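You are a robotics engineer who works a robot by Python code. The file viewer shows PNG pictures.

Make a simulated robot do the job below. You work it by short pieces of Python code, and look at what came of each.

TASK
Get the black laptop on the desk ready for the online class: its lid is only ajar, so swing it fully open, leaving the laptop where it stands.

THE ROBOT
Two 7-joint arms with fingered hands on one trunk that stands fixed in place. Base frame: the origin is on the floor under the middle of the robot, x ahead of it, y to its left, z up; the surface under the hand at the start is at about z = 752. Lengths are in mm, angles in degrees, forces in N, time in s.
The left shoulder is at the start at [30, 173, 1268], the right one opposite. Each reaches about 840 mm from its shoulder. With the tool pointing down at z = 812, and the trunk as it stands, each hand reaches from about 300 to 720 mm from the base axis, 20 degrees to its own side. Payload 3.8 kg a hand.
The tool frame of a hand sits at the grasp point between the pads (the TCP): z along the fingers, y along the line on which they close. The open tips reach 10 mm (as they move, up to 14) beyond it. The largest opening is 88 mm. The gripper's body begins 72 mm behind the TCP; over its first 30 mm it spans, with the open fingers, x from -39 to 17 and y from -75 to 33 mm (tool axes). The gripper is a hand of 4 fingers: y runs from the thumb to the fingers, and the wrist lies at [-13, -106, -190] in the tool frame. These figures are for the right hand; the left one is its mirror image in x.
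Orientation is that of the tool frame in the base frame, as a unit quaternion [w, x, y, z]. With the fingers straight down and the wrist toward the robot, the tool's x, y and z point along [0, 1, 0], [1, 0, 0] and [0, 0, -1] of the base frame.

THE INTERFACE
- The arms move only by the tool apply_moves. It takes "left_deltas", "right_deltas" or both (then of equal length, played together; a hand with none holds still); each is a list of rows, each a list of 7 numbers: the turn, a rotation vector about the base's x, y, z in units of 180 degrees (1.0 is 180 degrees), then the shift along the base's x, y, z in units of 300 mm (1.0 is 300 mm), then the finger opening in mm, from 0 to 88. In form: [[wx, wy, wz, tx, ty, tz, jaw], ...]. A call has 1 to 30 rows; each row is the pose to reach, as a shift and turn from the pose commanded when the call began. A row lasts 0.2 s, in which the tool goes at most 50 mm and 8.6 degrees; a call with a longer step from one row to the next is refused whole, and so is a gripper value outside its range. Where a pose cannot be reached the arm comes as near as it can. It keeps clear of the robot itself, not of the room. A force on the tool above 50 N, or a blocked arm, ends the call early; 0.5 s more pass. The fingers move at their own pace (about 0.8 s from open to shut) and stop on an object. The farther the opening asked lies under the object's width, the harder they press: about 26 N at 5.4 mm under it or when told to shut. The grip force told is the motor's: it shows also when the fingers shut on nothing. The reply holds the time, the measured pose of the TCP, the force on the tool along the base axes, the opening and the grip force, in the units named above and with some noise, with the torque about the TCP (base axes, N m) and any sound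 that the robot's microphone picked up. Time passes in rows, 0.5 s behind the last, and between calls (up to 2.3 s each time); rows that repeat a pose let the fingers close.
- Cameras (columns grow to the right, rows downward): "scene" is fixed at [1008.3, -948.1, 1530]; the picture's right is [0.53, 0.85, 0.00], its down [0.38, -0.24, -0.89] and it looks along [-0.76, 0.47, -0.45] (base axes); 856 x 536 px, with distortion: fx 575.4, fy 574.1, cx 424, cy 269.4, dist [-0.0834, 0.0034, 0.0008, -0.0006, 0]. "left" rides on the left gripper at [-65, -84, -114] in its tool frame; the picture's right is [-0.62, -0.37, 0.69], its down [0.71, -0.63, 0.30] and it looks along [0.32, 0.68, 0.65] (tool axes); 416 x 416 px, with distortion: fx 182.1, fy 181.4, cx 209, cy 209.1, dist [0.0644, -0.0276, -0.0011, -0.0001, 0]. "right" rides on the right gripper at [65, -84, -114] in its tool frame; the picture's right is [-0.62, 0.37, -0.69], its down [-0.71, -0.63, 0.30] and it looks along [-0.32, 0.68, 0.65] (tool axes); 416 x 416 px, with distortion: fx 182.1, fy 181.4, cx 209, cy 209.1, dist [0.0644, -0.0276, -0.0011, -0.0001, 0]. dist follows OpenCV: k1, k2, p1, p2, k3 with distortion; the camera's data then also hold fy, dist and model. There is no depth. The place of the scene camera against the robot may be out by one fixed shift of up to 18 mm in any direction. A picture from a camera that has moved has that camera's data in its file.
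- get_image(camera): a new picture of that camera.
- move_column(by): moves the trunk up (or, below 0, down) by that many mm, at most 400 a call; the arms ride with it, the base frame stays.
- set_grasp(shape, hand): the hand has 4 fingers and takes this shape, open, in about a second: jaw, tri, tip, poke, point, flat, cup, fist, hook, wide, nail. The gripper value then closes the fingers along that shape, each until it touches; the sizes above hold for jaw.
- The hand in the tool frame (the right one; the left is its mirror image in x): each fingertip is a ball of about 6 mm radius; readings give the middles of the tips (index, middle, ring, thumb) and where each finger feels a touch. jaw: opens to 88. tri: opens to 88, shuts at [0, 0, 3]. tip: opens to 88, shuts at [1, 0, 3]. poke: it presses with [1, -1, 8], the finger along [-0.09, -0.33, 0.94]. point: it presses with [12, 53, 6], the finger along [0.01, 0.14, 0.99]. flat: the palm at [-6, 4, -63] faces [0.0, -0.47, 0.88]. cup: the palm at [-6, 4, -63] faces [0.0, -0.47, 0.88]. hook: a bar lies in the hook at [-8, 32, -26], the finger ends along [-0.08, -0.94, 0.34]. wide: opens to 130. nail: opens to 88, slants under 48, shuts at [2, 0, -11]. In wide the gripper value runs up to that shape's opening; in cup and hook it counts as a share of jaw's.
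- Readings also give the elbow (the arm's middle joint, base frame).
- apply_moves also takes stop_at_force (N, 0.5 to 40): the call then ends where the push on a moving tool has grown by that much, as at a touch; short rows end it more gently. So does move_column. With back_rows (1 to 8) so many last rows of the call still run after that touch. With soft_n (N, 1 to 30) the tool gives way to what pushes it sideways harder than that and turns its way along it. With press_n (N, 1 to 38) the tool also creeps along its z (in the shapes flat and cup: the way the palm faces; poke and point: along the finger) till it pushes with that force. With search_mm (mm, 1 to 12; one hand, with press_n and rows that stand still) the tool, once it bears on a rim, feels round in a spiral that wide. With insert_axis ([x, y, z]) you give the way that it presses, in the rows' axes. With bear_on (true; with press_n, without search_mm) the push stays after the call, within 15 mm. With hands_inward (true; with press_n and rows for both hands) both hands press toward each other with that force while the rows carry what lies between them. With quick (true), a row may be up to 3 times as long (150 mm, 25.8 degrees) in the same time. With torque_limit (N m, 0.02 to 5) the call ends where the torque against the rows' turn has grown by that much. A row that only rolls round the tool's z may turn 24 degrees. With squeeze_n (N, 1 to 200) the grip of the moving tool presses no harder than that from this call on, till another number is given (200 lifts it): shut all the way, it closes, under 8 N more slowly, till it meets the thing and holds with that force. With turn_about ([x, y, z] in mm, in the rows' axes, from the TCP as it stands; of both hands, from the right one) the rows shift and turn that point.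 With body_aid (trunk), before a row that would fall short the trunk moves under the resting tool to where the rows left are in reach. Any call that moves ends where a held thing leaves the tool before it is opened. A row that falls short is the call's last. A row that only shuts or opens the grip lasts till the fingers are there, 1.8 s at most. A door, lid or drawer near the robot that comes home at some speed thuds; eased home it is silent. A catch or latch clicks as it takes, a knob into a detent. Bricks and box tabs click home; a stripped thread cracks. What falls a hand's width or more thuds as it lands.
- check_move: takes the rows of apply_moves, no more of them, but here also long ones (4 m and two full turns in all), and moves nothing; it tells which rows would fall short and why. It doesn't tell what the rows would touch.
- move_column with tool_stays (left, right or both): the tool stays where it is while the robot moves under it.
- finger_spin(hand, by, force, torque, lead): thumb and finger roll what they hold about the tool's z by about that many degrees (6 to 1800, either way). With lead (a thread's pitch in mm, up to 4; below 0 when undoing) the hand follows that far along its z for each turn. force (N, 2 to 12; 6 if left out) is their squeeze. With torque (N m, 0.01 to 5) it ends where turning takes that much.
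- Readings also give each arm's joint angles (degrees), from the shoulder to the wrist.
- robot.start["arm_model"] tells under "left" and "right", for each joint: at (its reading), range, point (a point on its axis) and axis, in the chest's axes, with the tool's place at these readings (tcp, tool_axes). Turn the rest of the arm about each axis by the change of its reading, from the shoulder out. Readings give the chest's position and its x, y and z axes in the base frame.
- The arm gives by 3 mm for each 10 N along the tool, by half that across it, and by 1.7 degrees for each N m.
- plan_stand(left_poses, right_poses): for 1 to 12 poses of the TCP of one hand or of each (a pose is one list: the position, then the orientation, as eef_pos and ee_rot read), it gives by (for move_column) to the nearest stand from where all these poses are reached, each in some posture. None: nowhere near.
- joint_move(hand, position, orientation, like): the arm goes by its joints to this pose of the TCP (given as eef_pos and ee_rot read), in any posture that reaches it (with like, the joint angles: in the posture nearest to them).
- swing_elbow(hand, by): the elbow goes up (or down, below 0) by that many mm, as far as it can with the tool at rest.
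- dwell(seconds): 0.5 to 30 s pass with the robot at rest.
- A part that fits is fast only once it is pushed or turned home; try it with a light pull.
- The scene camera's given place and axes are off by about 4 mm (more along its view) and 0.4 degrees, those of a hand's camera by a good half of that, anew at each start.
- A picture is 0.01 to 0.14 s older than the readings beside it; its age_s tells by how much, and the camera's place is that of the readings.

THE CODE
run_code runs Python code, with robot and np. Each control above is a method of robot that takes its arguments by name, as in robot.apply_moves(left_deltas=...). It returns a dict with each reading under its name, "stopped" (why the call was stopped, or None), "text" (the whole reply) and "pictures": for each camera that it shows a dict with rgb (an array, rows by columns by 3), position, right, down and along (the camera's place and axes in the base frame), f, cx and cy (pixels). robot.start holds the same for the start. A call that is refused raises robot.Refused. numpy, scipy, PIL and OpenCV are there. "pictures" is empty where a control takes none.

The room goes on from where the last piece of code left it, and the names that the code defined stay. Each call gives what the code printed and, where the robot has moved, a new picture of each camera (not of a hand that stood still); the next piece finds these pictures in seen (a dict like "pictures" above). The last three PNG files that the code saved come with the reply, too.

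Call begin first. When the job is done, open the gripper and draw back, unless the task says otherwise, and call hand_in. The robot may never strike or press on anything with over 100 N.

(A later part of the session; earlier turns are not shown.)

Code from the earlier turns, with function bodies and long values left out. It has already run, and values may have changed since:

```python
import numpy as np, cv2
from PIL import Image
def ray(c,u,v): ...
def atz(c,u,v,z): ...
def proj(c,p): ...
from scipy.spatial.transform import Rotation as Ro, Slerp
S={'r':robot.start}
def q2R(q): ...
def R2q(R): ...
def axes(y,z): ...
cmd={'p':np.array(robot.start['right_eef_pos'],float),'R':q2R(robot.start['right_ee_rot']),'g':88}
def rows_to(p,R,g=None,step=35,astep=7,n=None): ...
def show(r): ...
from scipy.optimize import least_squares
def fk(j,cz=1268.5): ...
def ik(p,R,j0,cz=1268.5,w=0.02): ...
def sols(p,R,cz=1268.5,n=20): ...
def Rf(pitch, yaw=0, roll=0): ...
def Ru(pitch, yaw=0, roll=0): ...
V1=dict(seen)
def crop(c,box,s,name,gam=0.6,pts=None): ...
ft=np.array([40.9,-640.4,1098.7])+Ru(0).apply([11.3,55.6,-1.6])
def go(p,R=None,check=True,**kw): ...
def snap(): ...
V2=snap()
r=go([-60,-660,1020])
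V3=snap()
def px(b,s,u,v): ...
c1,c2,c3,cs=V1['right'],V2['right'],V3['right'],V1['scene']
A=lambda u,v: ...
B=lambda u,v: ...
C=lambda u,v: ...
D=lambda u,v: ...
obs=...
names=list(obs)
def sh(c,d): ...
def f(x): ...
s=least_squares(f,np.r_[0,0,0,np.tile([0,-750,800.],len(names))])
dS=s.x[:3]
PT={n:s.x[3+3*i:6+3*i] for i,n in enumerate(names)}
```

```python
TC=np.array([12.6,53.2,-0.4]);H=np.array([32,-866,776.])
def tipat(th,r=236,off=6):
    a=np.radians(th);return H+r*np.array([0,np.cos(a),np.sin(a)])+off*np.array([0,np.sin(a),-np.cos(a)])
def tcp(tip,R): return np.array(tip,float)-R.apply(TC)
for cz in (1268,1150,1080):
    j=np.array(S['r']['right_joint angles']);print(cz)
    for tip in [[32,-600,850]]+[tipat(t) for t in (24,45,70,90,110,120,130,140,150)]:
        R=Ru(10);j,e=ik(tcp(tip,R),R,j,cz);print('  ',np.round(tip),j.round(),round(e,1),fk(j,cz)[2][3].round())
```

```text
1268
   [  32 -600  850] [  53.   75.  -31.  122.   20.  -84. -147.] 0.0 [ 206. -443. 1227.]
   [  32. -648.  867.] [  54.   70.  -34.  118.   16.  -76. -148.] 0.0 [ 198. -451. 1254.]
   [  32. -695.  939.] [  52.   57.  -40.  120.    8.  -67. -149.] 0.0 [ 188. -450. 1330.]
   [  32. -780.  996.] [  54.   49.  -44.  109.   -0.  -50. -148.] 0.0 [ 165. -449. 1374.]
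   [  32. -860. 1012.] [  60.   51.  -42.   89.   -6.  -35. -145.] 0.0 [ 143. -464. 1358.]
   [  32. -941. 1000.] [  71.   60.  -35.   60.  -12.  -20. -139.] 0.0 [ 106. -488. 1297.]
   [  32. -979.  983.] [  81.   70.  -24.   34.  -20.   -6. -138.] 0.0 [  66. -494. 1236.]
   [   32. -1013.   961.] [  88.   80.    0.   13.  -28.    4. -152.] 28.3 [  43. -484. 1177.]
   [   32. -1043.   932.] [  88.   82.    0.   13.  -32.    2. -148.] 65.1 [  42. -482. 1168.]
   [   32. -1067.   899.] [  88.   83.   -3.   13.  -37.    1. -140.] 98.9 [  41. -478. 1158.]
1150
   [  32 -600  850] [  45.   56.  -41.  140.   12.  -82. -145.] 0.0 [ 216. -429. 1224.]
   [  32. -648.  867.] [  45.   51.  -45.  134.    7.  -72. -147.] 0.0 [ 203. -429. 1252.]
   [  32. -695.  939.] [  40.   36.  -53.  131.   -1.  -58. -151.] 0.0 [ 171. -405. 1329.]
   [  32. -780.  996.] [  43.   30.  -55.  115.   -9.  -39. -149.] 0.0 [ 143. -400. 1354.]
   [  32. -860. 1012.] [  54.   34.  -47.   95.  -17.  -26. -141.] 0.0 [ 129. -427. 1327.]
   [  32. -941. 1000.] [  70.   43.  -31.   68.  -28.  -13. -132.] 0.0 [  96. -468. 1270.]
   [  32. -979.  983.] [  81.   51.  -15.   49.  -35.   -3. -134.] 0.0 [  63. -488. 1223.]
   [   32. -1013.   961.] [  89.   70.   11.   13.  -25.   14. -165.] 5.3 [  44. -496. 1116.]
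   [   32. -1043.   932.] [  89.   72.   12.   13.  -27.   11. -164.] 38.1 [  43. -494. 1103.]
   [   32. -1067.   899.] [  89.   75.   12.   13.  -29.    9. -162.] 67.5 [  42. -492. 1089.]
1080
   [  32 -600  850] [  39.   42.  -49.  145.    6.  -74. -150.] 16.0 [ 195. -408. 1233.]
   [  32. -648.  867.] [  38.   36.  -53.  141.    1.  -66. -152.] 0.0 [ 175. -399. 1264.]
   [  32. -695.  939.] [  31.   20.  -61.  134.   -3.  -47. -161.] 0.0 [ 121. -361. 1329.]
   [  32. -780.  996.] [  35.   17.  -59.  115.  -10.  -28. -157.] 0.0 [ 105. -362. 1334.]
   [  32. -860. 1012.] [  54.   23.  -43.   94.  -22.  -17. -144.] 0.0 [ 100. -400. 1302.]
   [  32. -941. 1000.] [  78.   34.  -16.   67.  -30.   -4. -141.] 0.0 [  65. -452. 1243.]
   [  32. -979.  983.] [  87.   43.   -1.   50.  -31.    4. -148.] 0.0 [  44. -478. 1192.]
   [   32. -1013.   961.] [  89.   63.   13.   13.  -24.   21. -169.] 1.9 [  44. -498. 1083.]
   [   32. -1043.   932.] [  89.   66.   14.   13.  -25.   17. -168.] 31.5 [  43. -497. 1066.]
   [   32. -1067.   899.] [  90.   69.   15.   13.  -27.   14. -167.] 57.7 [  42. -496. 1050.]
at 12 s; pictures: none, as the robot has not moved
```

```python
R=Ru(10)
r=go(tcp([32,-605,960],R),R)
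r=go(tcp([32,-605,860],R),R,step=20)
r=robot.move_column(by=-100,tool_stays='right');show(r)
print(r['left_eef_pos'],r['right_fingertips'])
def tipnow(r=None):
    r=r or S['r'];return np.array(r['right_eef_pos'])+q2R(r['right_ee_rot']).apply(r['right_fingertips'][0])
print(tipnow())
V4=snap()
crop(sh(V4['scene'],dS),(170,250,410,490),4,'a.png',pts=[tipnow(),tipat(24)])
crop(V4['right'],(100,80,340,320),4,'b.png',pts=[tipnow(),tipat(24),PT['lf-'],PT['lf+'],(PT['lf-']+PT['lf+'])/2])
```

```text
stop None pos [45.6, -596.3, 1012.6] q [0.002, 0.0, -0.644, 0.765] F [0.4, 0.1, -0.5] M [-0.01, 0.01, 0.05] gap 80.9 
 j [45.3, 57.5, -40.5, 138.3, 12.9, -81.1, -145.6] el [215.4, -431.4, 1337.7] chest [0.5, -1.1, 1270.4]
stop None pos [43.9, -595.4, 912.4] q [0.002, 0.0, -0.644, 0.765] F [0.0, 0.5, -0.1] M [-0.01, 0.02, 0.0] gap 80.9 
 j [51.3, 73.8, -33.2, 123.2, 19.9, -82.3, -145.4] el [214.0, -437.3, 1236.6] chest [0.0, 0.8, 1267.3]
stop None pos [44.7, -596.0, 913.1] q [0.002, 0.0, -0.644, 0.765] F [-0.3, 0.3, 0.5] M [-0.03, 0.0, -0.04] gap 80.9 
 j [45.5, 57.1, -40.5, 138.5, 12.5, -81.1, -145.8] el [214.5, -430.8, 1238.6] chest [0.3, -1.2, 1169.5]
[537.8, -3.7, 1049.6] [[12.6, 53.2, -0.4], [-8.4, -6.0, -48.0], [-21.5, -8.0, -53.3], [15.2, 24.9, -23.2]]
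[  31.93833354 -604.63742031  860.64340042]
at 18 s; pictures: scene, right, left, a.png, b.png
```

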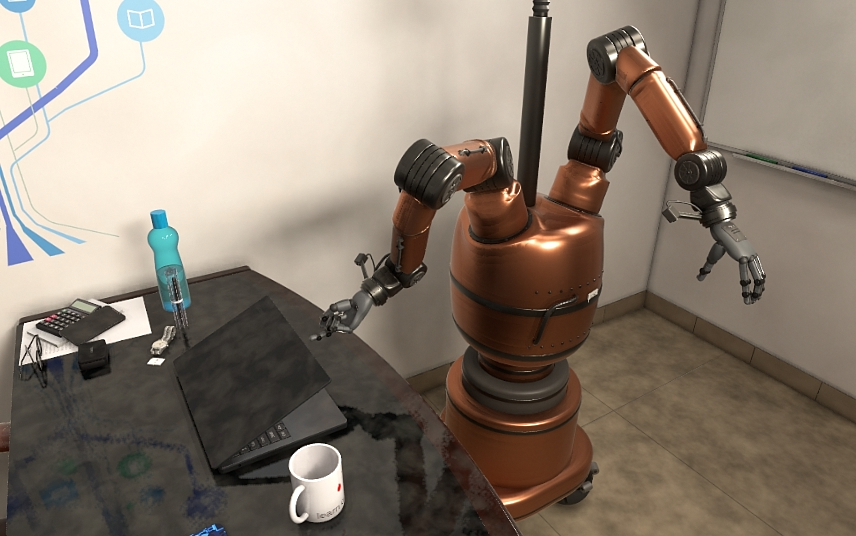

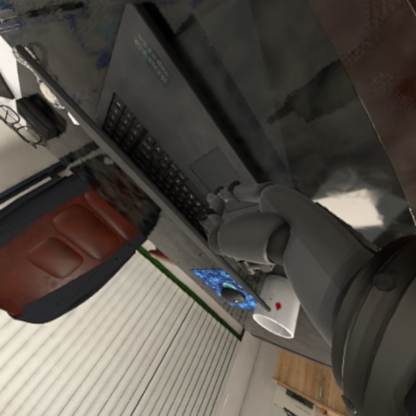

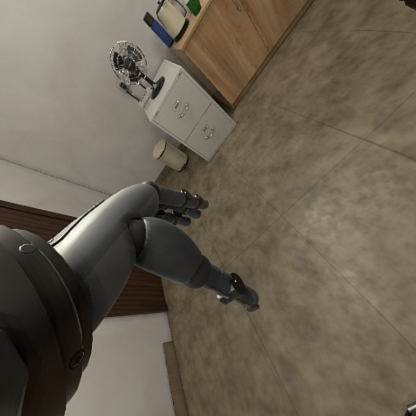

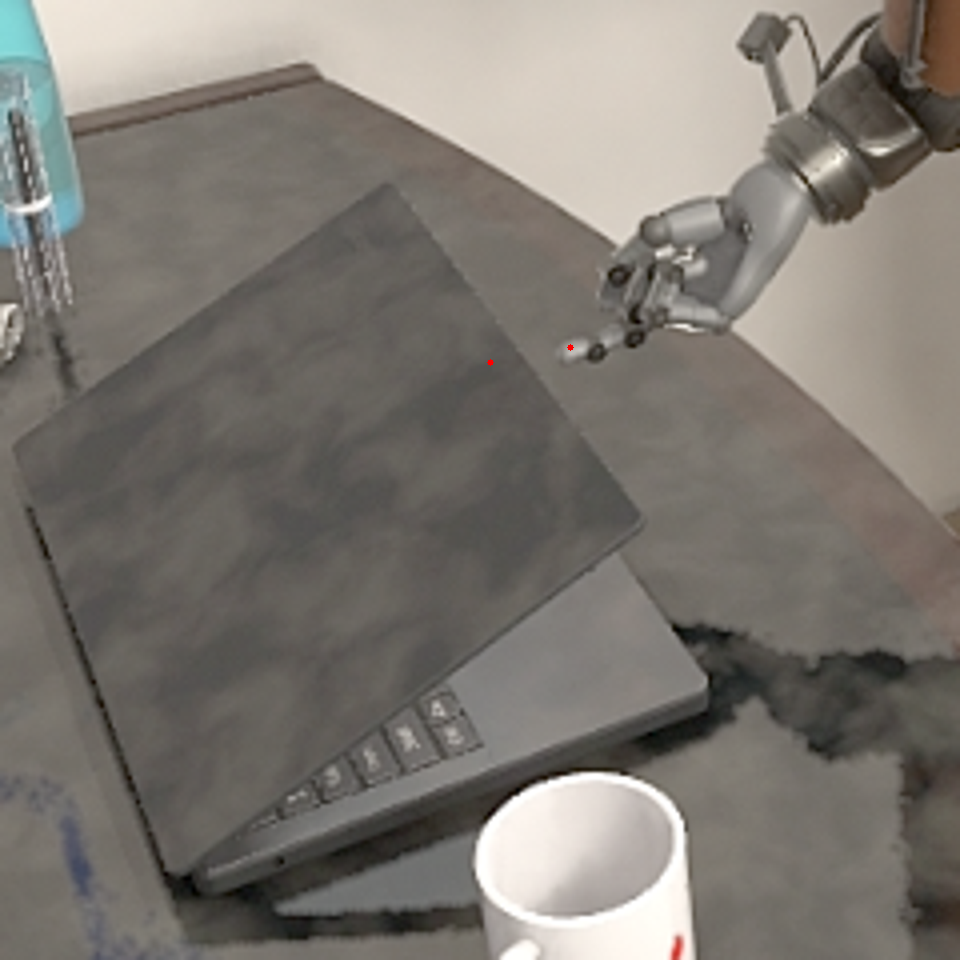

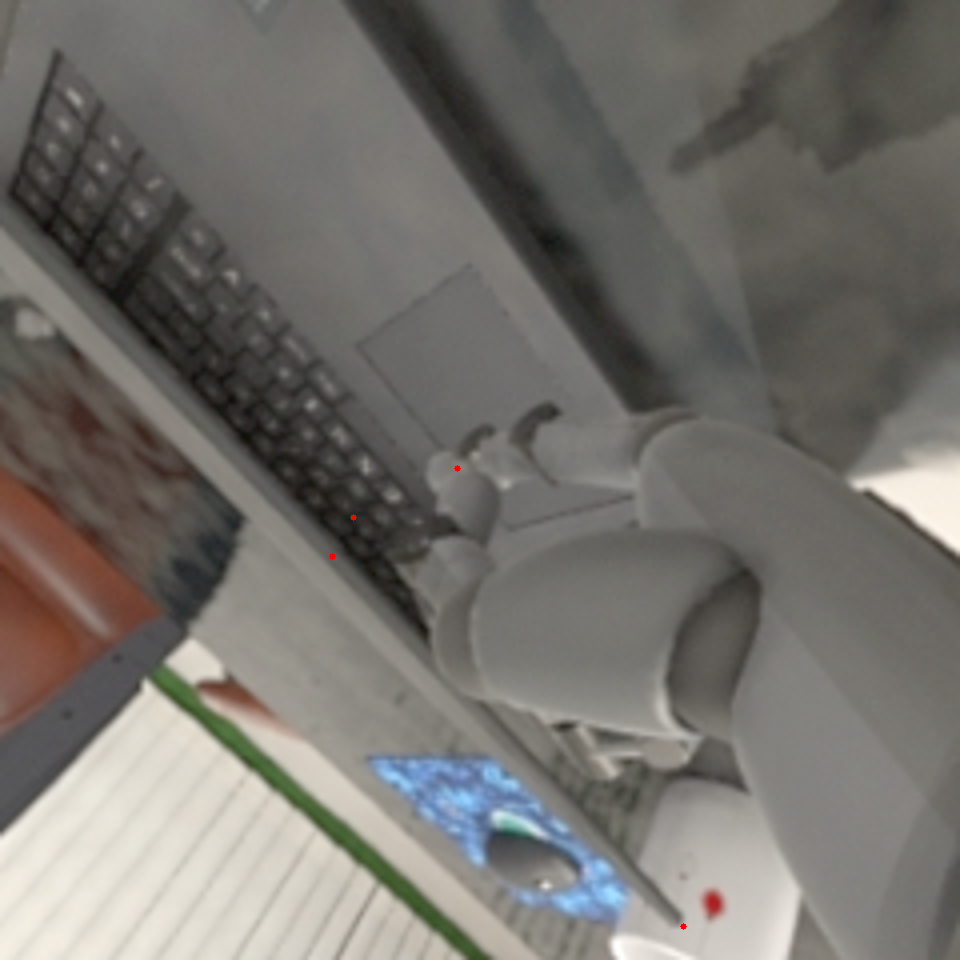

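```python
r=go(tcp([32,-647,859],R),R,step=5,stop_at_force=4)
print(tipnow())
def arc(t0,t1,dt=1.2,r_=236,R=None,**kw):
    R=cmd['R'] if R is None else R
    n=int(np.ceil(abs(t1-t0)/dt));rows=[]
    rv=(R*cmd['R'].inv()).as_rotvec()
    for i in range(1,n+1):
        Ri=Ro.from_rotvec(rv*i/n)*cmd['R']
        p=tcp(tipat(t0+(t1-t0)*i/n,r_),Ri)
        rows.append(list(rv*i/n/np.pi)+list((p-cmd['p'])/300)+[cmd['g']])
    t=robot.check_move(right_deltas=rows)['text']
    if 'would fall short' in t.split('\n')[0]:
        print('NOT MOVED',t);return None
    r=robot.apply_moves(right_deltas=rows,**kw);show(r)
    if r['stopped']: cmd.update(p=np.array(r['right_eef_pos'],float),R=q2R(r['right_ee_rot']))
    else: cmd.update(p=p,R=R)
    t=tipnow()-H;rr=np.hypot(t[1],t[2]);print(' tip',tipnow().round(1),'ang',round(np.degrees(np.arctan2(t[2],t[1])+6/rr),1),'r',round(rr,1),r['right_fingertips'][0],[l for l in r['text'].split('\n') if 'touch' in l or 'sound' in l or 'hear' in l])
    return r
if not r['stopped']:
    r=arc(22,34,stop_at_force=10);print(r['text'])
    print(robot.dwell(seconds=0.6)['right_force'])
V5=snap()
crop(sh(V5['scene'],dS),(150,250,390,490),4,'a.png',pts=[tipnow(),PT['bf+'],PT['lb+']])
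```

```text
stop None pos [44.5, -638.0, 911.8] q [0.001, 0.001, -0.644, 0.765] F [0.5, -0.2, -0.7] M [-0.01, 0.02, -0.05] gap 80.9 
 j [46.2, 55.9, -43.1, 131.5, 9.5, -73.6, -146.1] el [207.6, -435.7, 1246.9] chest [0.4, -1.3, 1169.4]
[  31.75003045 -646.67315771  859.34645282]
stop None pos [43.0, -658.0, 955.4] q [0.002, -0.001, -0.647, 0.763] F [0.1, 3.2, -4.7] M [0.18, -0.03, -0.06] gap 0.0 
 j [43.8, 46.7, -47.7, 132.8, 4.2, -66.9, -148.0] el [195.6, -423.3, 1297.4] chest [0.5, 0.5, 1168.4]
 tip [  30.3 -666.2  902.9] ang 33.9 r 236.6 [12.6, 53.2, -0.4] ['right_touch: [[12.2, 49.6, 3.2], -, -, -]']
time_s: 22.6
left_eef_pos: [537.7, -3.9, 1047.9]
left_ee_rot: [0.001, 0.707, 0.707, 0.0]
left_force: [0.2, 0.3, 0.7]
left_moment: [0.03, -0.01, -0.01]
left_finger_gap: 87.6
left_gripper_force: 0.1
left_shape: jaw
left_fingertips: [[-5.1, 49.4, 1.6], [7.3, 49.8, 2.7], [22.9, 50.1, -0.2], [-0.3, -49.5, 0.8]]
left_joint angles: [-60.6, 52.9, -52.1, 103.7, 27.4, 11.8, -0.1]
left_elbow: [186.1, 24.8, 1412.0]
right_eef_pos: [43.0, -658.0, 955.4]
right_ee_rot: [0.002, -0.001, -0.647, 0.763]
right_force: [0.1, 3.2, -4.7]
right_moment: [0.18, -0.03, -0.06]
right_finger_gap: 0.0
right_gripper_force: 0.0
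right_shape: point
right_fingertips: [[12.6, 53.2, -0.4], [-8.4, -6.0, -48.0], [-21.5, -8.0, -53.3], [15.2, 24.9, -23.2]]
right_touch: [[12.2, 49.6, 3.2], -, -, -]
right_joint angles: [43.8, 46.7, -47.7, 132.8, 4.2, -66.9, -148.0]
right_elbow: [195.6, -423.3, 1297.4]
right joints allow a turn about the tool's z of: [360.0, -70.0]
trunk travel left (down, up): [-175.0, 415.0]
chest position: [0.5, 0.5, 1168.4]
chest axes: [[1.0, 0.0, -0.0002], [0.0, 1.0, 0.0003], [0.0002, -0.0003, 1.0]]
[0.0, 2.1, -4.4]
at 24 s; pictures: scene, right, a.png
```

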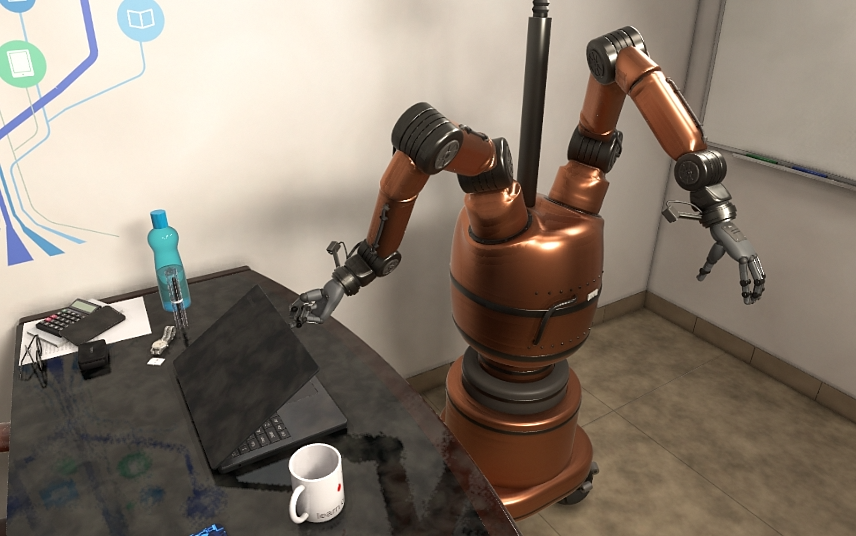

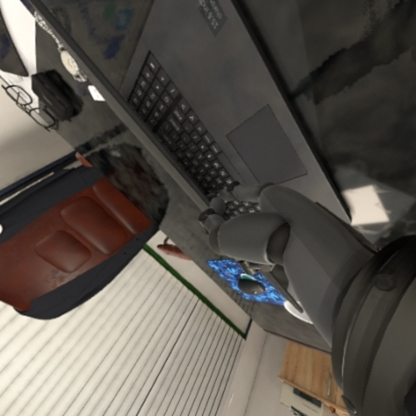

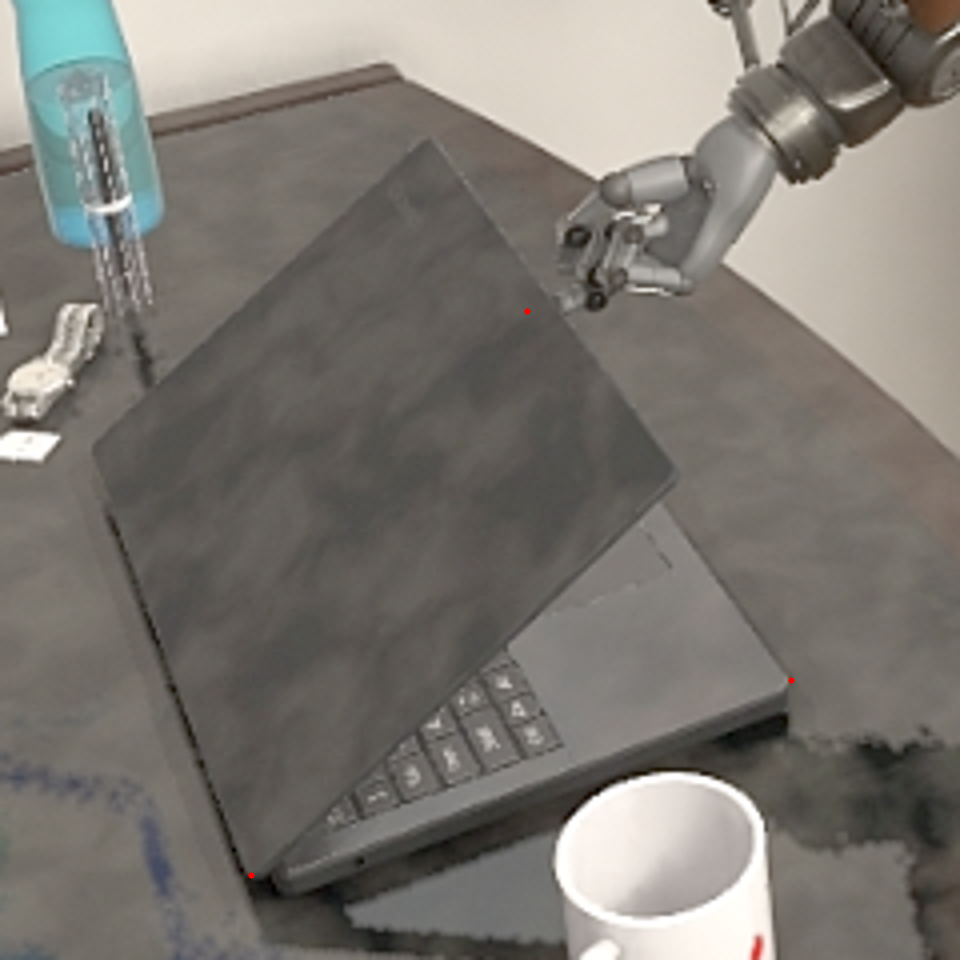

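```python
def lidpts(th):
    Rr=Ro.from_euler('x',th-24,degrees=True)
    return [H+Rr.apply(PT[n]-H) for n in ('lf-','lf+')]
def look(th,name='a.png'):
    V=snap()
    crop(sh(V['scene'],dS),(70,220,370,490),4,name,pts=[tipnow(),PT['bf+'],PT['bf-'],PT['lb+']]+lidpts(th))
    return V
r=arc(34,55,stop_at_force=8);print(robot.dwell(seconds=0.6)['right_force'])
if not r['stopped']:
    r=arc(55,75,stop_at_force=8);print(robot.dwell(seconds=0.6)['right_force'])
V6=look(75)
```

```text
stop None pos [44.0, -716.2, 1018.0] q [0.002, -0.001, -0.647, 0.763] F [-0.3, 2.6, -2.9] M [0.18, -0.05, -0.01] gap 0.0 
 j [41.3, 35.5, -53.7, 125.4, -3.4, -51.3, -150.1] el [163.8, -403.0, 1352.0] chest [0.3, -0.2, 1169.2]
 tip [  32.2 -724.3  966.9] ang 54.9 r 237.7 [11.7, 51.8, -0.3] ['right_touch: [[11.9, 49.7, 4.4], -, -, -]']
[-1.0, 1.9, -4.6]
stop None pos [44.2, -789.7, 1055.0] q [0.004, -0.003, -0.646, 0.763] F [-0.2, 2.9, -2.3] M [0.16, -0.02, 0.01] gap 80.5 
 j [45.0, 33.9, -53.7, 109.9, -10.2, -36.7, -145.5] el [149.8, -414.2, 1354.7] chest [0.2, 0.0, 1169.2]
 tip [  32.9 -798.5 1004.1] ang 75.0 r 237.9 [11.2, 51.7, 0.4] ['right_touch: [[10.3, 52.3, 4.7], -, -, -]']
[0.6, 2.4, -2.5]
at 33 s; pictures: scene, right, a.png
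```

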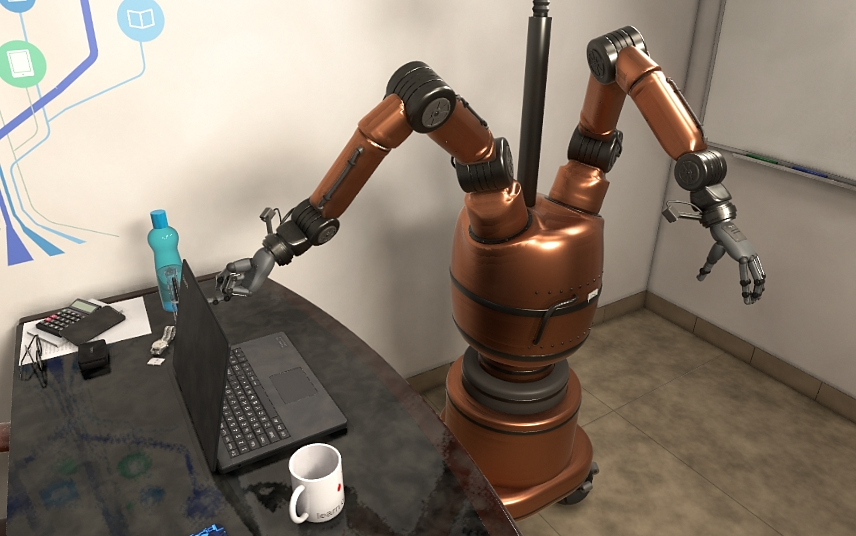

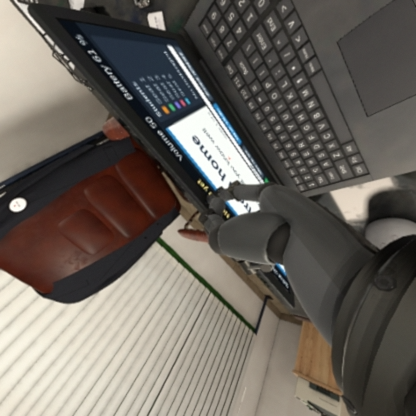

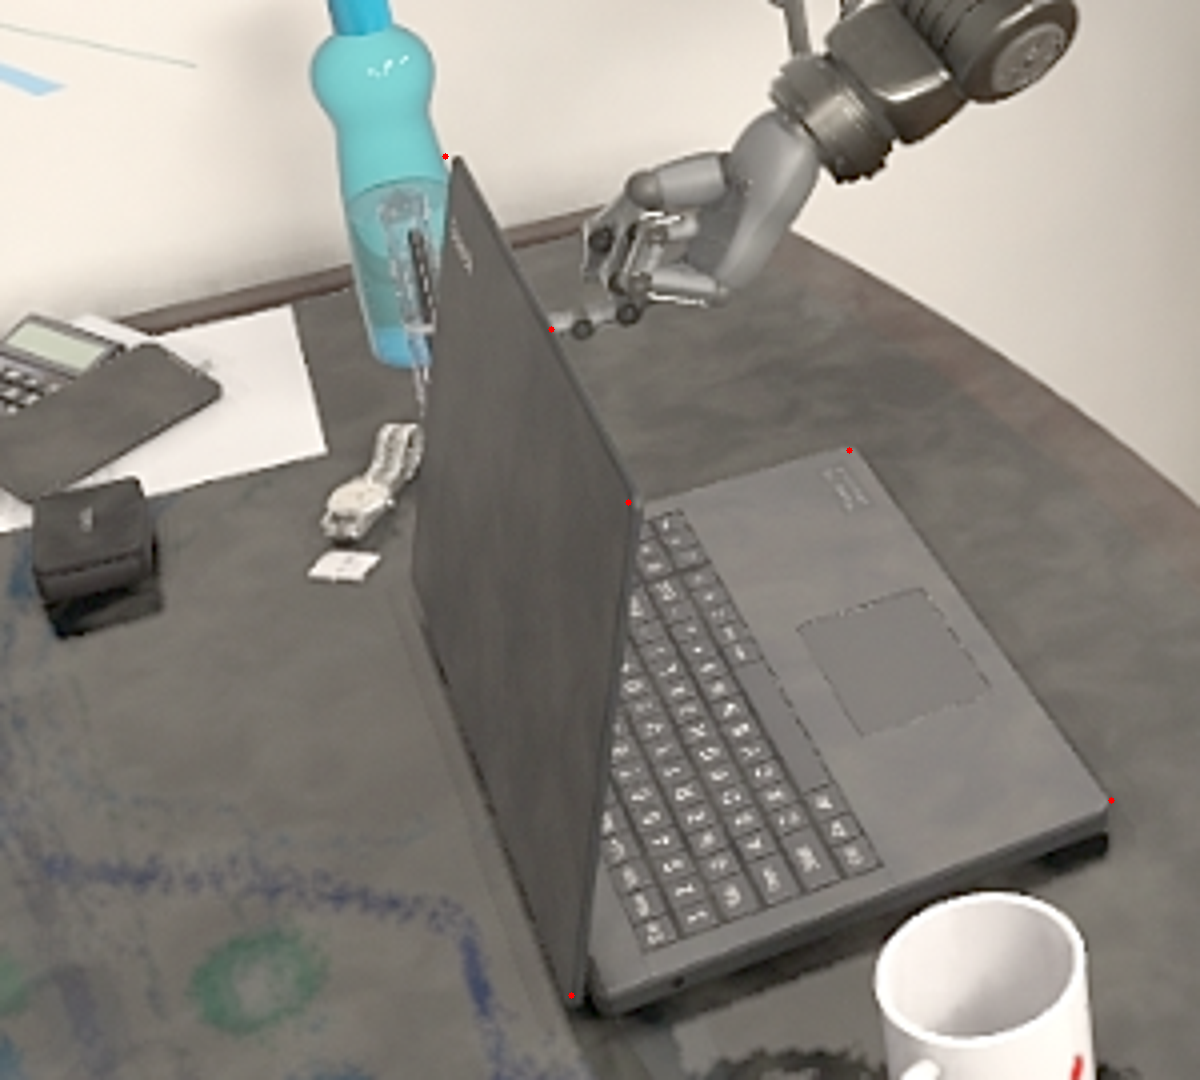

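```python
def meanF():
    r=robot.dwell(seconds=1.0);print('  meanF',r['right_force'],r['right_moment']);return np.array(r['right_force'])
r=arc(75,92,stop_at_force=4);meanF()
if not r['stopped']:
    r=arc(92,105,dt=0.8,stop_at_force=3);meanF()
V7=look(104)
```

```text
stop None pos [44.4, -858.8, 1066.2] q [0.002, -0.001, -0.645, 0.764] F [0.7, 1.8, 0.1] M [0.18, 0.0, 0.01] gap 80.5 
 j [54.6, 37.6, -47.1, 91.8, -17.4, -26.1, -138.3] el [136.9, -433.1, 1329.3] chest [0.2, 1.0, 1168.7]
 tip [  31.9 -869.6 1016.7] ang 92.3 r 240.8 [12.4, 50.6, 2.4] ['right_touch: [[10.3, 56.8, 5.5], -, -, -]']
  meanF [-0.6, 0.3, 0.1] [0.04, -0.01, -0.02]
stop None pos [43.5, -911.7, 1059.7] q [0.003, -0.001, -0.645, 0.764] F [-0.6, 2.6, 0.4] M [0.1, -0.02, -0.04] gap 80.5 
 j [64.2, 43.4, -39.5, 74.9, -24.9, -18.0, -130.9] el [117.2, -460.9, 1294.7] chest [0.1, 1.0, 1168.7]
 tip [  32.3 -921.2 1010.8] ang 104.6 r 241.2 [11.0, 49.8, 1.2] ['right_touch: [[8.1, 55.3, 4.9], -, -, -]']
  meanF [-1.0, 1.8, 1.5] [0.07, 0.02, -0.03]
at 43 s; pictures: scene, right, a.png
```

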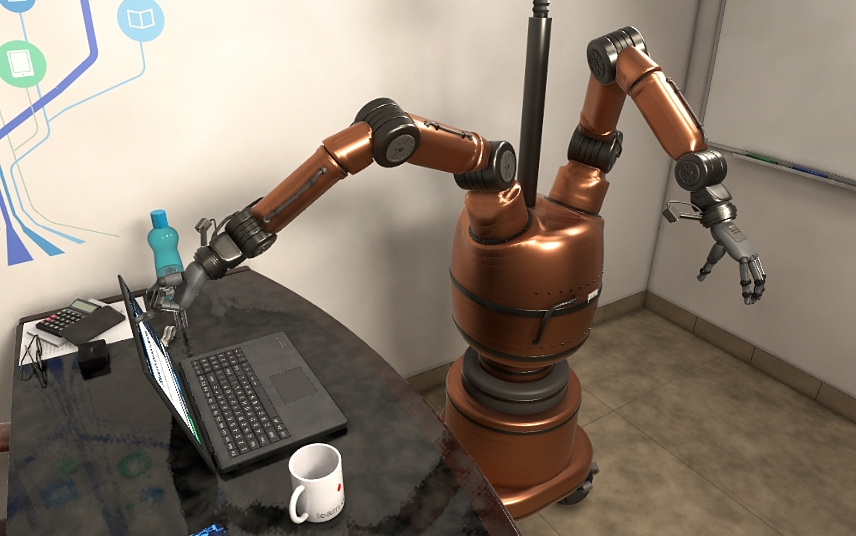

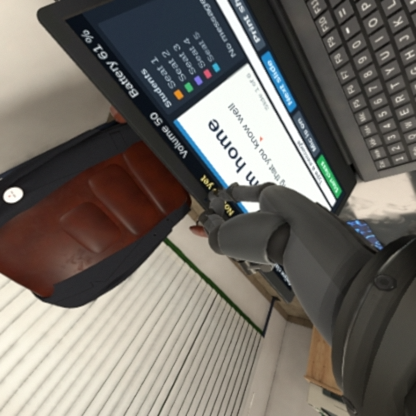

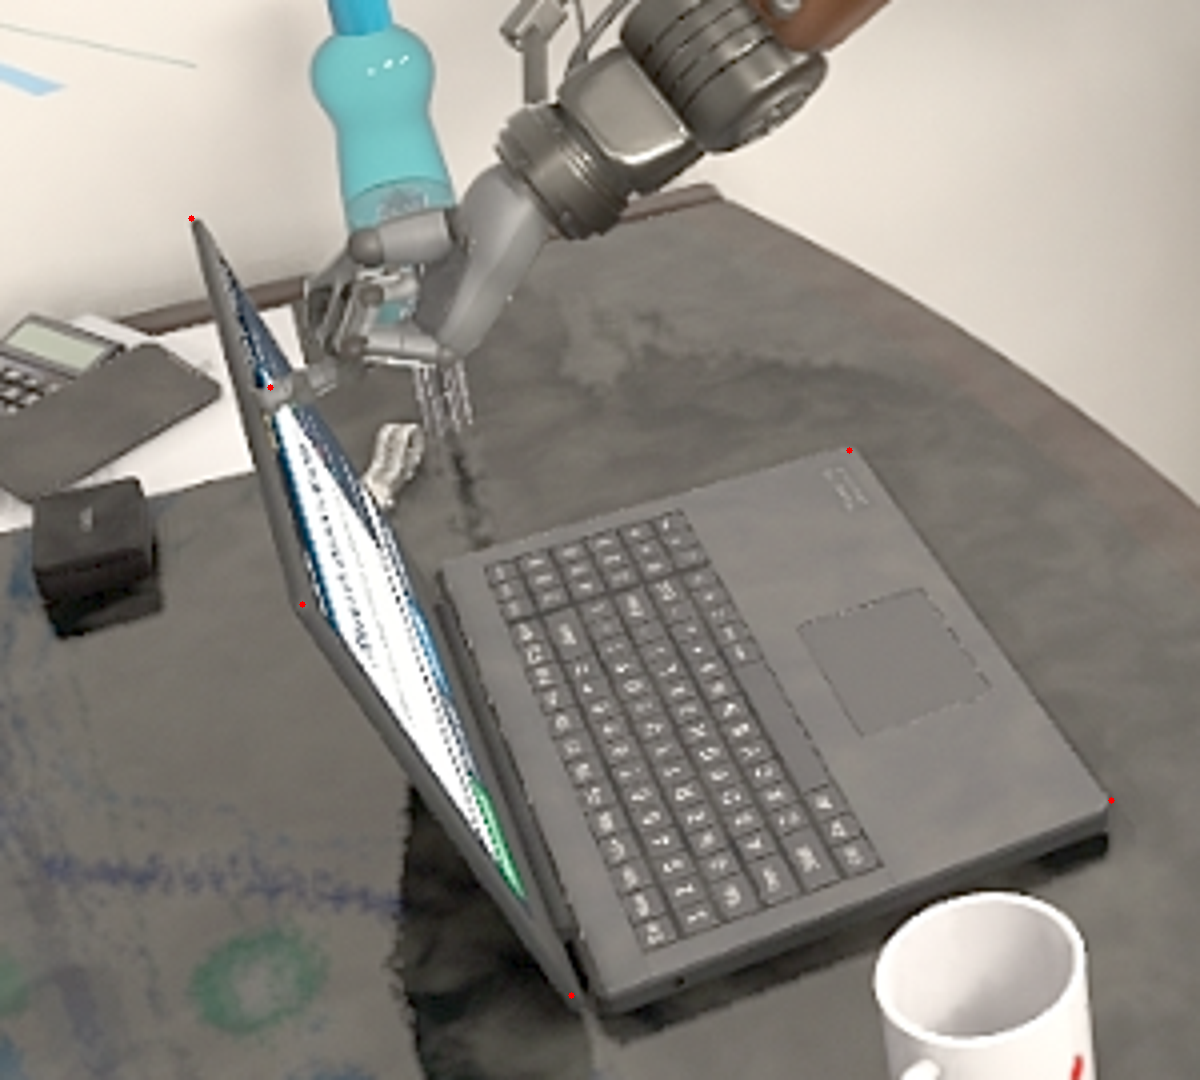

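```python
ref=V7['scene']['rgb'].astype(np.float32).mean(2)
def baseshift(c=None):
    c=c or robot.get_image(camera='scene')['pictures']['scene']
    g=c['rgb'].astype(np.float32).mean(2)
    x0,y0,x1,y1=245,390,340,440
    t=ref[y0:y1,x0:x1]
    m=cv2.matchTemplate(g[y0-12:y1+12,x0-12:x1+12],t,cv2.TM_CCOEFF_NORMED)
    _,mx,_,(u,v)=cv2.minMaxLoc(m)
    if 0<u<24 and 0<v<24:
        du=(m[v,u-1]-m[v,u+1])/(2*(m[v,u-1]-2*m[v,u]+m[v,u+1]));dv=(m[v-1,u]-m[v+1,u])/(2*(m[v-1,u]-2*m[v,u]+m[v+1,u]))
    else: du=dv=0
    print('  base shift px',round(u-12+du,2),round(v-12+dv,2),round(mx,2));return np.hypot(u-12+du,v-12+dv)
th=105
while th<121:
    r=arc(th,th+4,dt=0.6,r_=234,stop_at_force=3.5)
    if r is None: break
    th+=4;F=meanF();b=baseshift()
    if r['stopped'] or np.linalg.norm(F)>4.5 or b>0.7: break
print(th);V8=look(th-1)
```

```text
stop None pos [43.9, -927.5, 1053.1] q [0.003, -0.001, -0.645, 0.764] F [0.2, 2.2, 0.4] M [0.1, 0.03, -0.02] gap 80.5 
 j [67.3, 45.8, -36.6, 69.1, -27.3, -15.4, -128.8] el [105.1, -470.7, 1280.1] chest [-0.0, 0.8, 1168.7]
 tip [  33.  -936.8 1002.5] ang 108.8 r 237.3 [10.7, 51.5, 0.7] ['right_touch: [[9.4, 56.7, 4.1], -, -, -]']
  meanF [0.3, 0.6, 0.7] [0.08, 0.01, -0.02]
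  base shift px 0.01 0.01 1.0
stop None pos [44.0, -942.6, 1046.7] q [0.003, -0.001, -0.646, 0.764] F [-0.2, 1.9, 1.2] M [0.08, 0.05, 0.01] gap 80.5 
 j [70.9, 48.4, -32.6, 62.4, -30.7, -12.3, -126.7] el [96.7, -479.2, 1264.7] chest [0.1, 0.9, 1168.7]
 tip [  31.6 -951.6  995.4] ang 112.8 r 235.5 [12.2, 52.1, 0.4] ['right_touch: [[9.8, 57.6, 4.7], -, -, -]']
  meanF [-0.6, 1.1, 1.2] [0.07, 0.06, -0.01]
  base shift px 0.01 0.01 1.0
stop None pos [45.5, -957.0, 1041.4] q [0.002, -0.001, -0.645, 0.764] F [0.3, 1.3, 1.0] M [0.12, -0.04, -0.01] gap 0.1 
 j [75.1, 51.0, -26.9, 55.2, -35.2, -8.5, -124.9] el [83.3, -483.1, 1243.9] chest [0.2, 0.9, 1168.7]
 tip [  32.8 -965.8  990.3] ang 116.4 r 236.4 [12.6, 51.9, 0.2] ['right_touch: [[8.0, 57.9, 4.4], -, -, -]']
  meanF [1.1, 1.2, 0.4] [0.07, -0.04, -0.01]
  base shift px 0.01 0.01 1.0
stop None pos [43.1, -973.6, 1032.6] q [0.002, 0.0, -0.645, 0.764] F [-0.4, 0.3, 1.0] M [0.03, 0.0, -0.01] gap 80.4 
 j [80.7, 54.6, -17.2, 46.1, -41.8, -3.4, -124.5] el [62.2, -489.6, 1221.6] chest [0.1, 0.7, 1168.7]
 tip [  31.6 -982.8  981.8] ang 121.0 r 236.6 [11.3, 51.7, 0.6] ['right_touch: [[7.6, 57.3, 4.1], -, -, -]']
  meanF [-0.3, 1.6, 1.2] [0.03, 0.02, -0.01]
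  base shift px 0.01 0.01 1.0
121
at 55 s; pictures: scene, right, a.png
```

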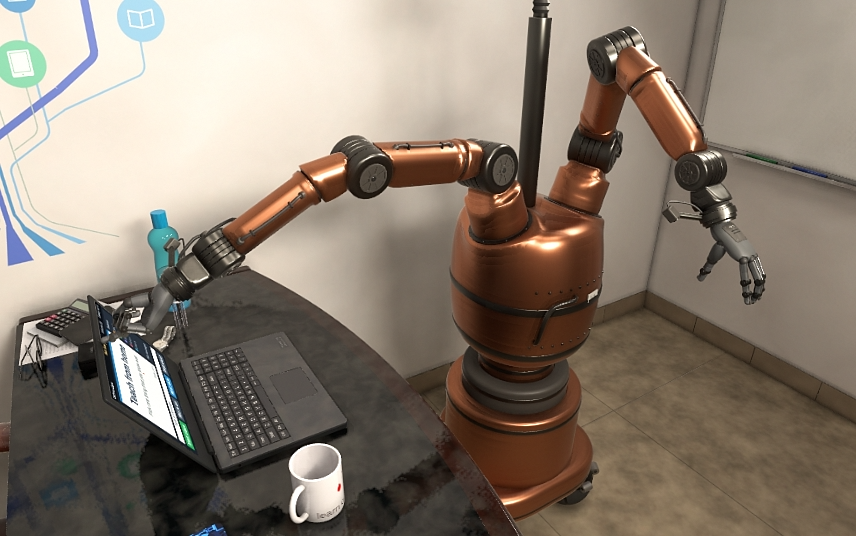

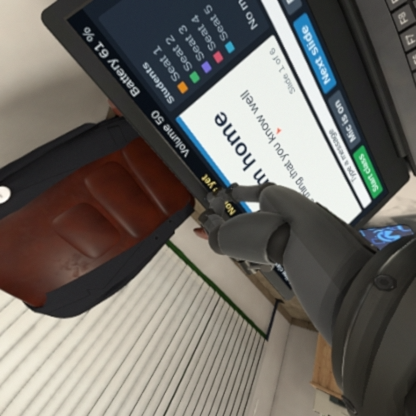

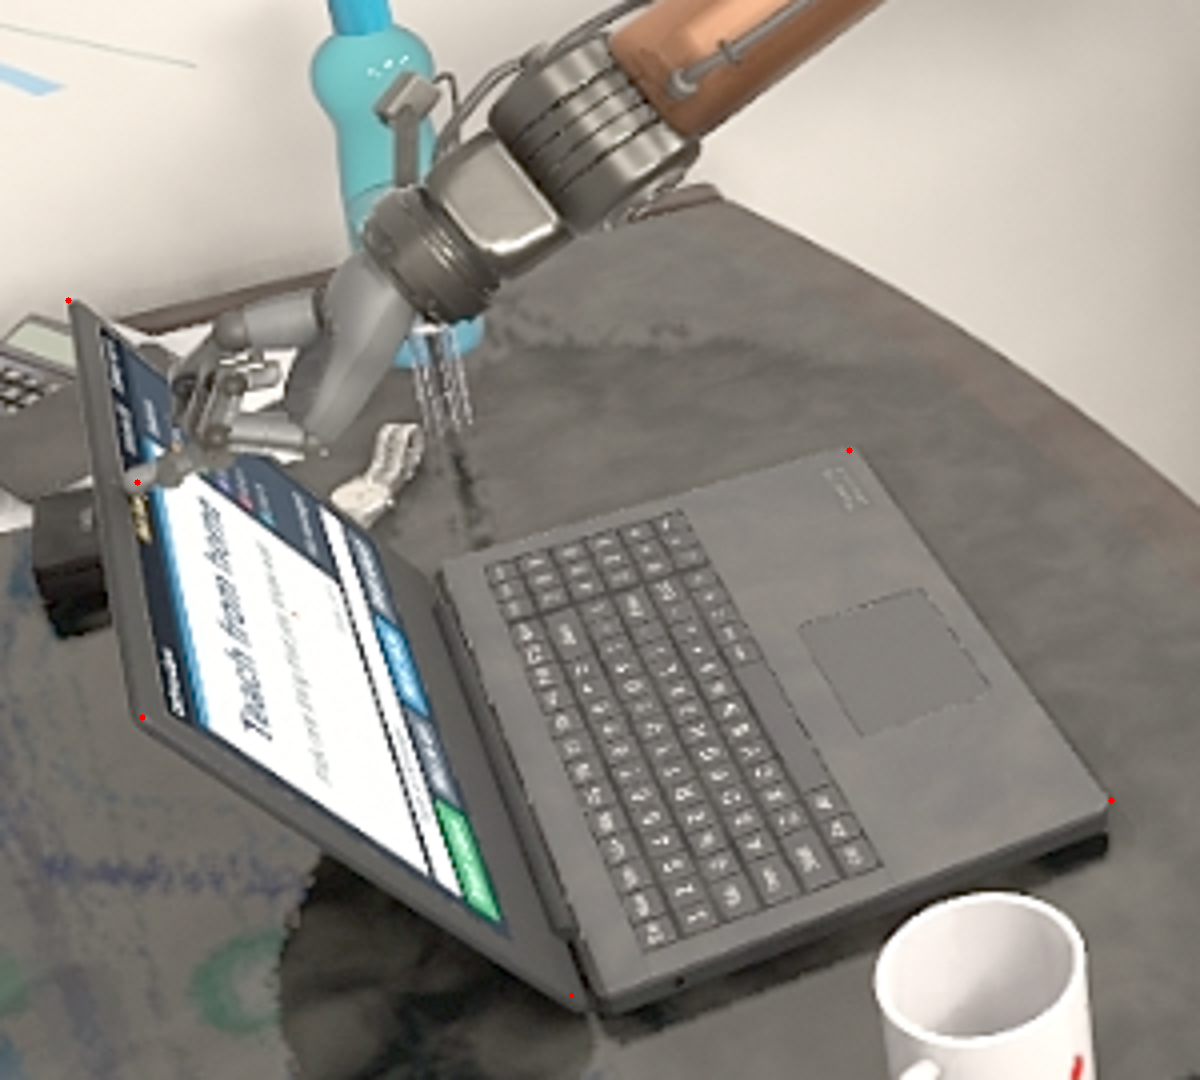

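```python
j0=np.array(S['r']['right_joint angles'])
for pitch in (10,16,22):
  for cz in (1168,1100,1050,1000):
    j=j0.copy();out=[]
    for t in (124,127,130,133,136,140):
        Rr=Ru(pitch);j,e=ik(tcp(tipat(t,236),Rr),Rr,j,cz);out.append((t,int(round(j[3])),round(float(e))))
    print(pitch,cz,out)
crop(V8['right'],(120,120,300,300),6,'a.png',pts=[tipnow()])
```

```text
10 1168 [(124, 38, 0), (127, 25, 0), (130, 13, 7), (133, 13, 18), (136, 13, 28), (140, 13, 41)]
10 1100 [(124, 41, 0), (127, 31, 0), (130, 13, 2), (133, 13, 12), (136, 13, 21), (140, 13, 33)]
10 1050 [(124, 39, 0), (127, 30, 0), (130, 13, 3), (133, 13, 12), (136, 13, 20), (140, 13, 31)]
10 1000 [(124, 34, 0), (127, 20, 0), (130, 13, 7), (133, 13, 15), (136, 13, 23), (140, 13, 33)]
16 1168 [(124, 44, 0), (127, 35, 0), (130, 19, 0), (133, 13, 10), (136, 13, 21), (140, 13, 34)]
16 1100 [(124, 48, 0), (127, 41, 0), (130, 32, 0), (133, 14, 1), (136, 13, 11), (140, 13, 23)]
16 1050 [(124, 48, 0), (127, 42, 0), (130, 33, 0), (133, 17, 0), (136, 13, 9), (140, 13, 20)]
16 1000 [(124, 46, 0), (127, 39, 0), (130, 30, 0), (133, 13, 2), (136, 13, 10), (140, 13, 20)]
22 1168 [(124, 47, 0), (127, 39, 0), (130, 28, 0), (133, 13, 6), (136, 13, 17), (140, 13, 30)]
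22 1100 [(124, 53, 0), (127, 47, 0), (130, 39, 0), (133, 28, 0), (136, 13, 4), (140, 13, 17)]
22 1050 [(124, 54, 0), (127, 48, 0), (130, 41, 0), (133, 33, 0), (136, 16, 0), (140, 13, 12)]
22 1000 [(124, 53, 0), (127, 47, 0), (130, 41, 0), (133, 33, 0), (136, 17, 0), (140, 13, 11)]
at 55 s; pictures: a.png
```

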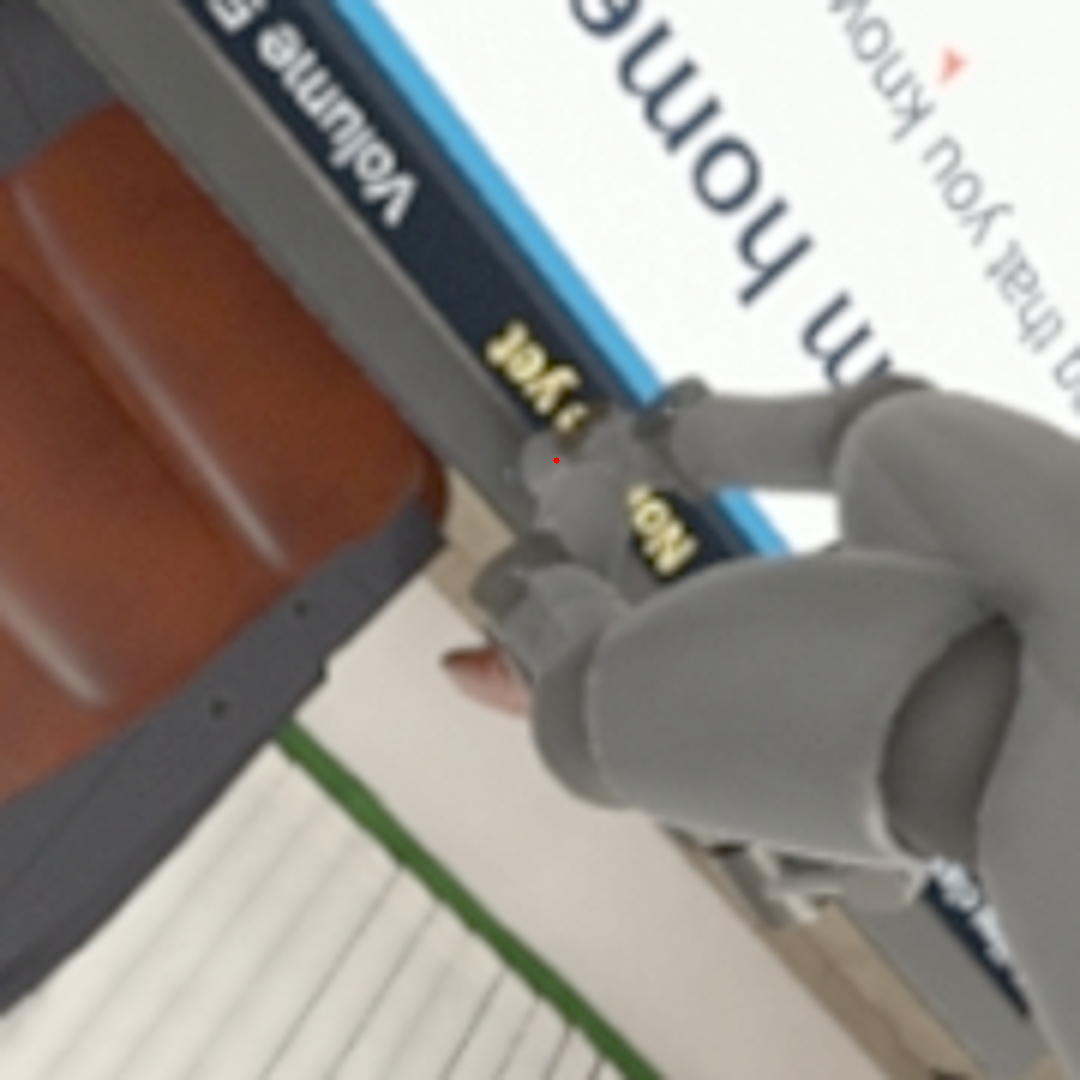

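```python
R=Ru(16)
r=go(tcp(tipat(116,238),Ru(10)),Ru(10),step=6)
r=robot.move_column(by=-100,tool_stays='right');show(r)
r=go(tcp(tipat(117,238),R),R,astep=2)
print(tipnow(),r['right_fingertips'][0]);F0=meanF()
r=arc(117,122,dt=0.6,r_=238,stop_at_force=4);meanF();baseshift()
th=122
while th<131 and not r['stopped']:
    r=arc(th,th+3,dt=0.5,r_=238,stop_at_force=3.5)
    if r is None: break
    th+=3;F=meanF();b=baseshift()
    if r['stopped'] or np.linalg.norm(F)>4 or b>0.7: break
print(th);V9=snap()
crop(sh(V9['scene'],dS),(50,240,350,510),4,'a.png',pts=[tipnow(),PT['bf+'],PT['bf-'],PT['lb+']]+lidpts(th-1))
```

```text
stop None pos [44.0, -957.7, 1044.8] q [0.002, 0.0, -0.644, 0.765] F [-0.2, 0.4, -0.1] M [-0.01, 0.02, -0.01] gap 0.3 
 j [74.9, 50.6, -27.3, 55.7, -35.8, -8.8, -124.2] el [84.9, -481.9, 1246.7] chest [0.1, 0.5, 1168.7]
stop None pos [43.4, -957.2, 1045.9] q [0.002, 0.0, -0.644, 0.765] F [0.7, 0.2, 0.1] M [0.02, 0.01, 0.01] gap 0.3 
 j [86.7, 38.5, -0.8, 55.9, -46.0, 4.0, -133.3] el [43.5, -466.6, 1209.5] chest [-0.1, 0.8, 1070.7]
stop None pos [43.4, -955.7, 1041.7] q [-0.001, -0.001, -0.601, 0.799] F [0.1, -0.2, -0.2] M [0.03, -0.02, -0.02] gap 0.3 
 j [71.0, 41.7, -32.0, 60.8, -33.0, -11.0, -126.7] el [87.0, -465.1, 1199.3] chest [-0.2, 0.8, 1070.6]
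[  31.74970288 -969.62058535  990.20798236] [11.8, 53.3, -0.9]
  meanF [-0.4, 0.0, 0.0] [0.0, -0.06, -0.03]
stop None pos [44.2, -972.9, 1033.2] q [-0.001, -0.001, -0.602, 0.799] F [-0.5, 1.2, 0.6] M [0.03, 0.01, -0.01] gap 80.7 
 j [76.6, 45.6, -24.0, 52.0, -38.7, -6.6, -124.4] el [72.6, -475.0, 1175.3] chest [-0.1, 0.9, 1070.6]
 tip [  32.9 -987.7  983.4] ang 121.8 r 240.5 [11.4, 51.9, 0.5] ['right_touch: [[8.5, 57.4, 4.2], -, -, -]']
  meanF [-1.3, 0.6, 0.6] [0.09, 0.06, -0.02]
  base shift px 0.0 0.01 1.0
stop None pos [43.8, -983.3, 1025.6] q [0.0, -0.001, -0.601, 0.799] F [-0.5, 1.6, 1.7] M [0.04, -0.01, 0.0] gap 80.7 
 j [80.9, 48.2, -16.4, 45.8, -43.5, -3.2, -124.3] el [62.6, -483.6, 1159.2] chest [-0.1, 0.9, 1070.6]
 tip [  33.1 -997.7  975.9] ang 124.8 r 239.4 [10.8, 51.7, 0.1] ['right_touch: [[9.0, 58.8, 3.8], -, -, -]']
  meanF [1.0, 0.7, 0.4] [0.03, -0.04, 0.01]
  base shift px 0.0 0.01 1.0
stop None pos [44.0, -994.3, 1018.6] q [0.0, -0.001, -0.602, 0.799] F [0.3, 0.1, 0.8] M [0.01, -0.01, 0.0] gap 80.7 
 j [85.8, 51.9, -4.8, 38.2, -48.6, 1.5, -127.5] el [47.3, -488.7, 1136.2] chest [-0.1, 0.7, 1070.6]
 tip [   32.3 -1008.2   967.9] ang 128.0 r 238.8 [11.8, 52.6, -0.6] []
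  meanF [-0.1, 0.0, -0.8] [-0.01, -0.02, 0.0]
  base shift px 0.0 0.01 1.0
stop None pos [44.1, -1004.2, 1011.2] q [0.0, -0.001, -0.602, 0.799] F [-0.2, 0.3, 1.3] M [-0.02, 0.03, -0.01] gap 80.7 
 j [90.2, 57.8, 11.5, 27.7, -50.9, 7.7, -138.9] el [37.0, -496.5, 1103.7] chest [-0.1, 0.8, 1070.6]
 tip [   33.4 -1018.4   960.6] ang 131.0 r 239.4 [10.8, 52.5, -0.3] []
  meanF [-0.2, 0.1, 0.7] [0.06, 0.01, -0.03]
  base shift px 0.0 0.01 1.0
131
at 72 s; pictures: scene, right, left, a.png
```

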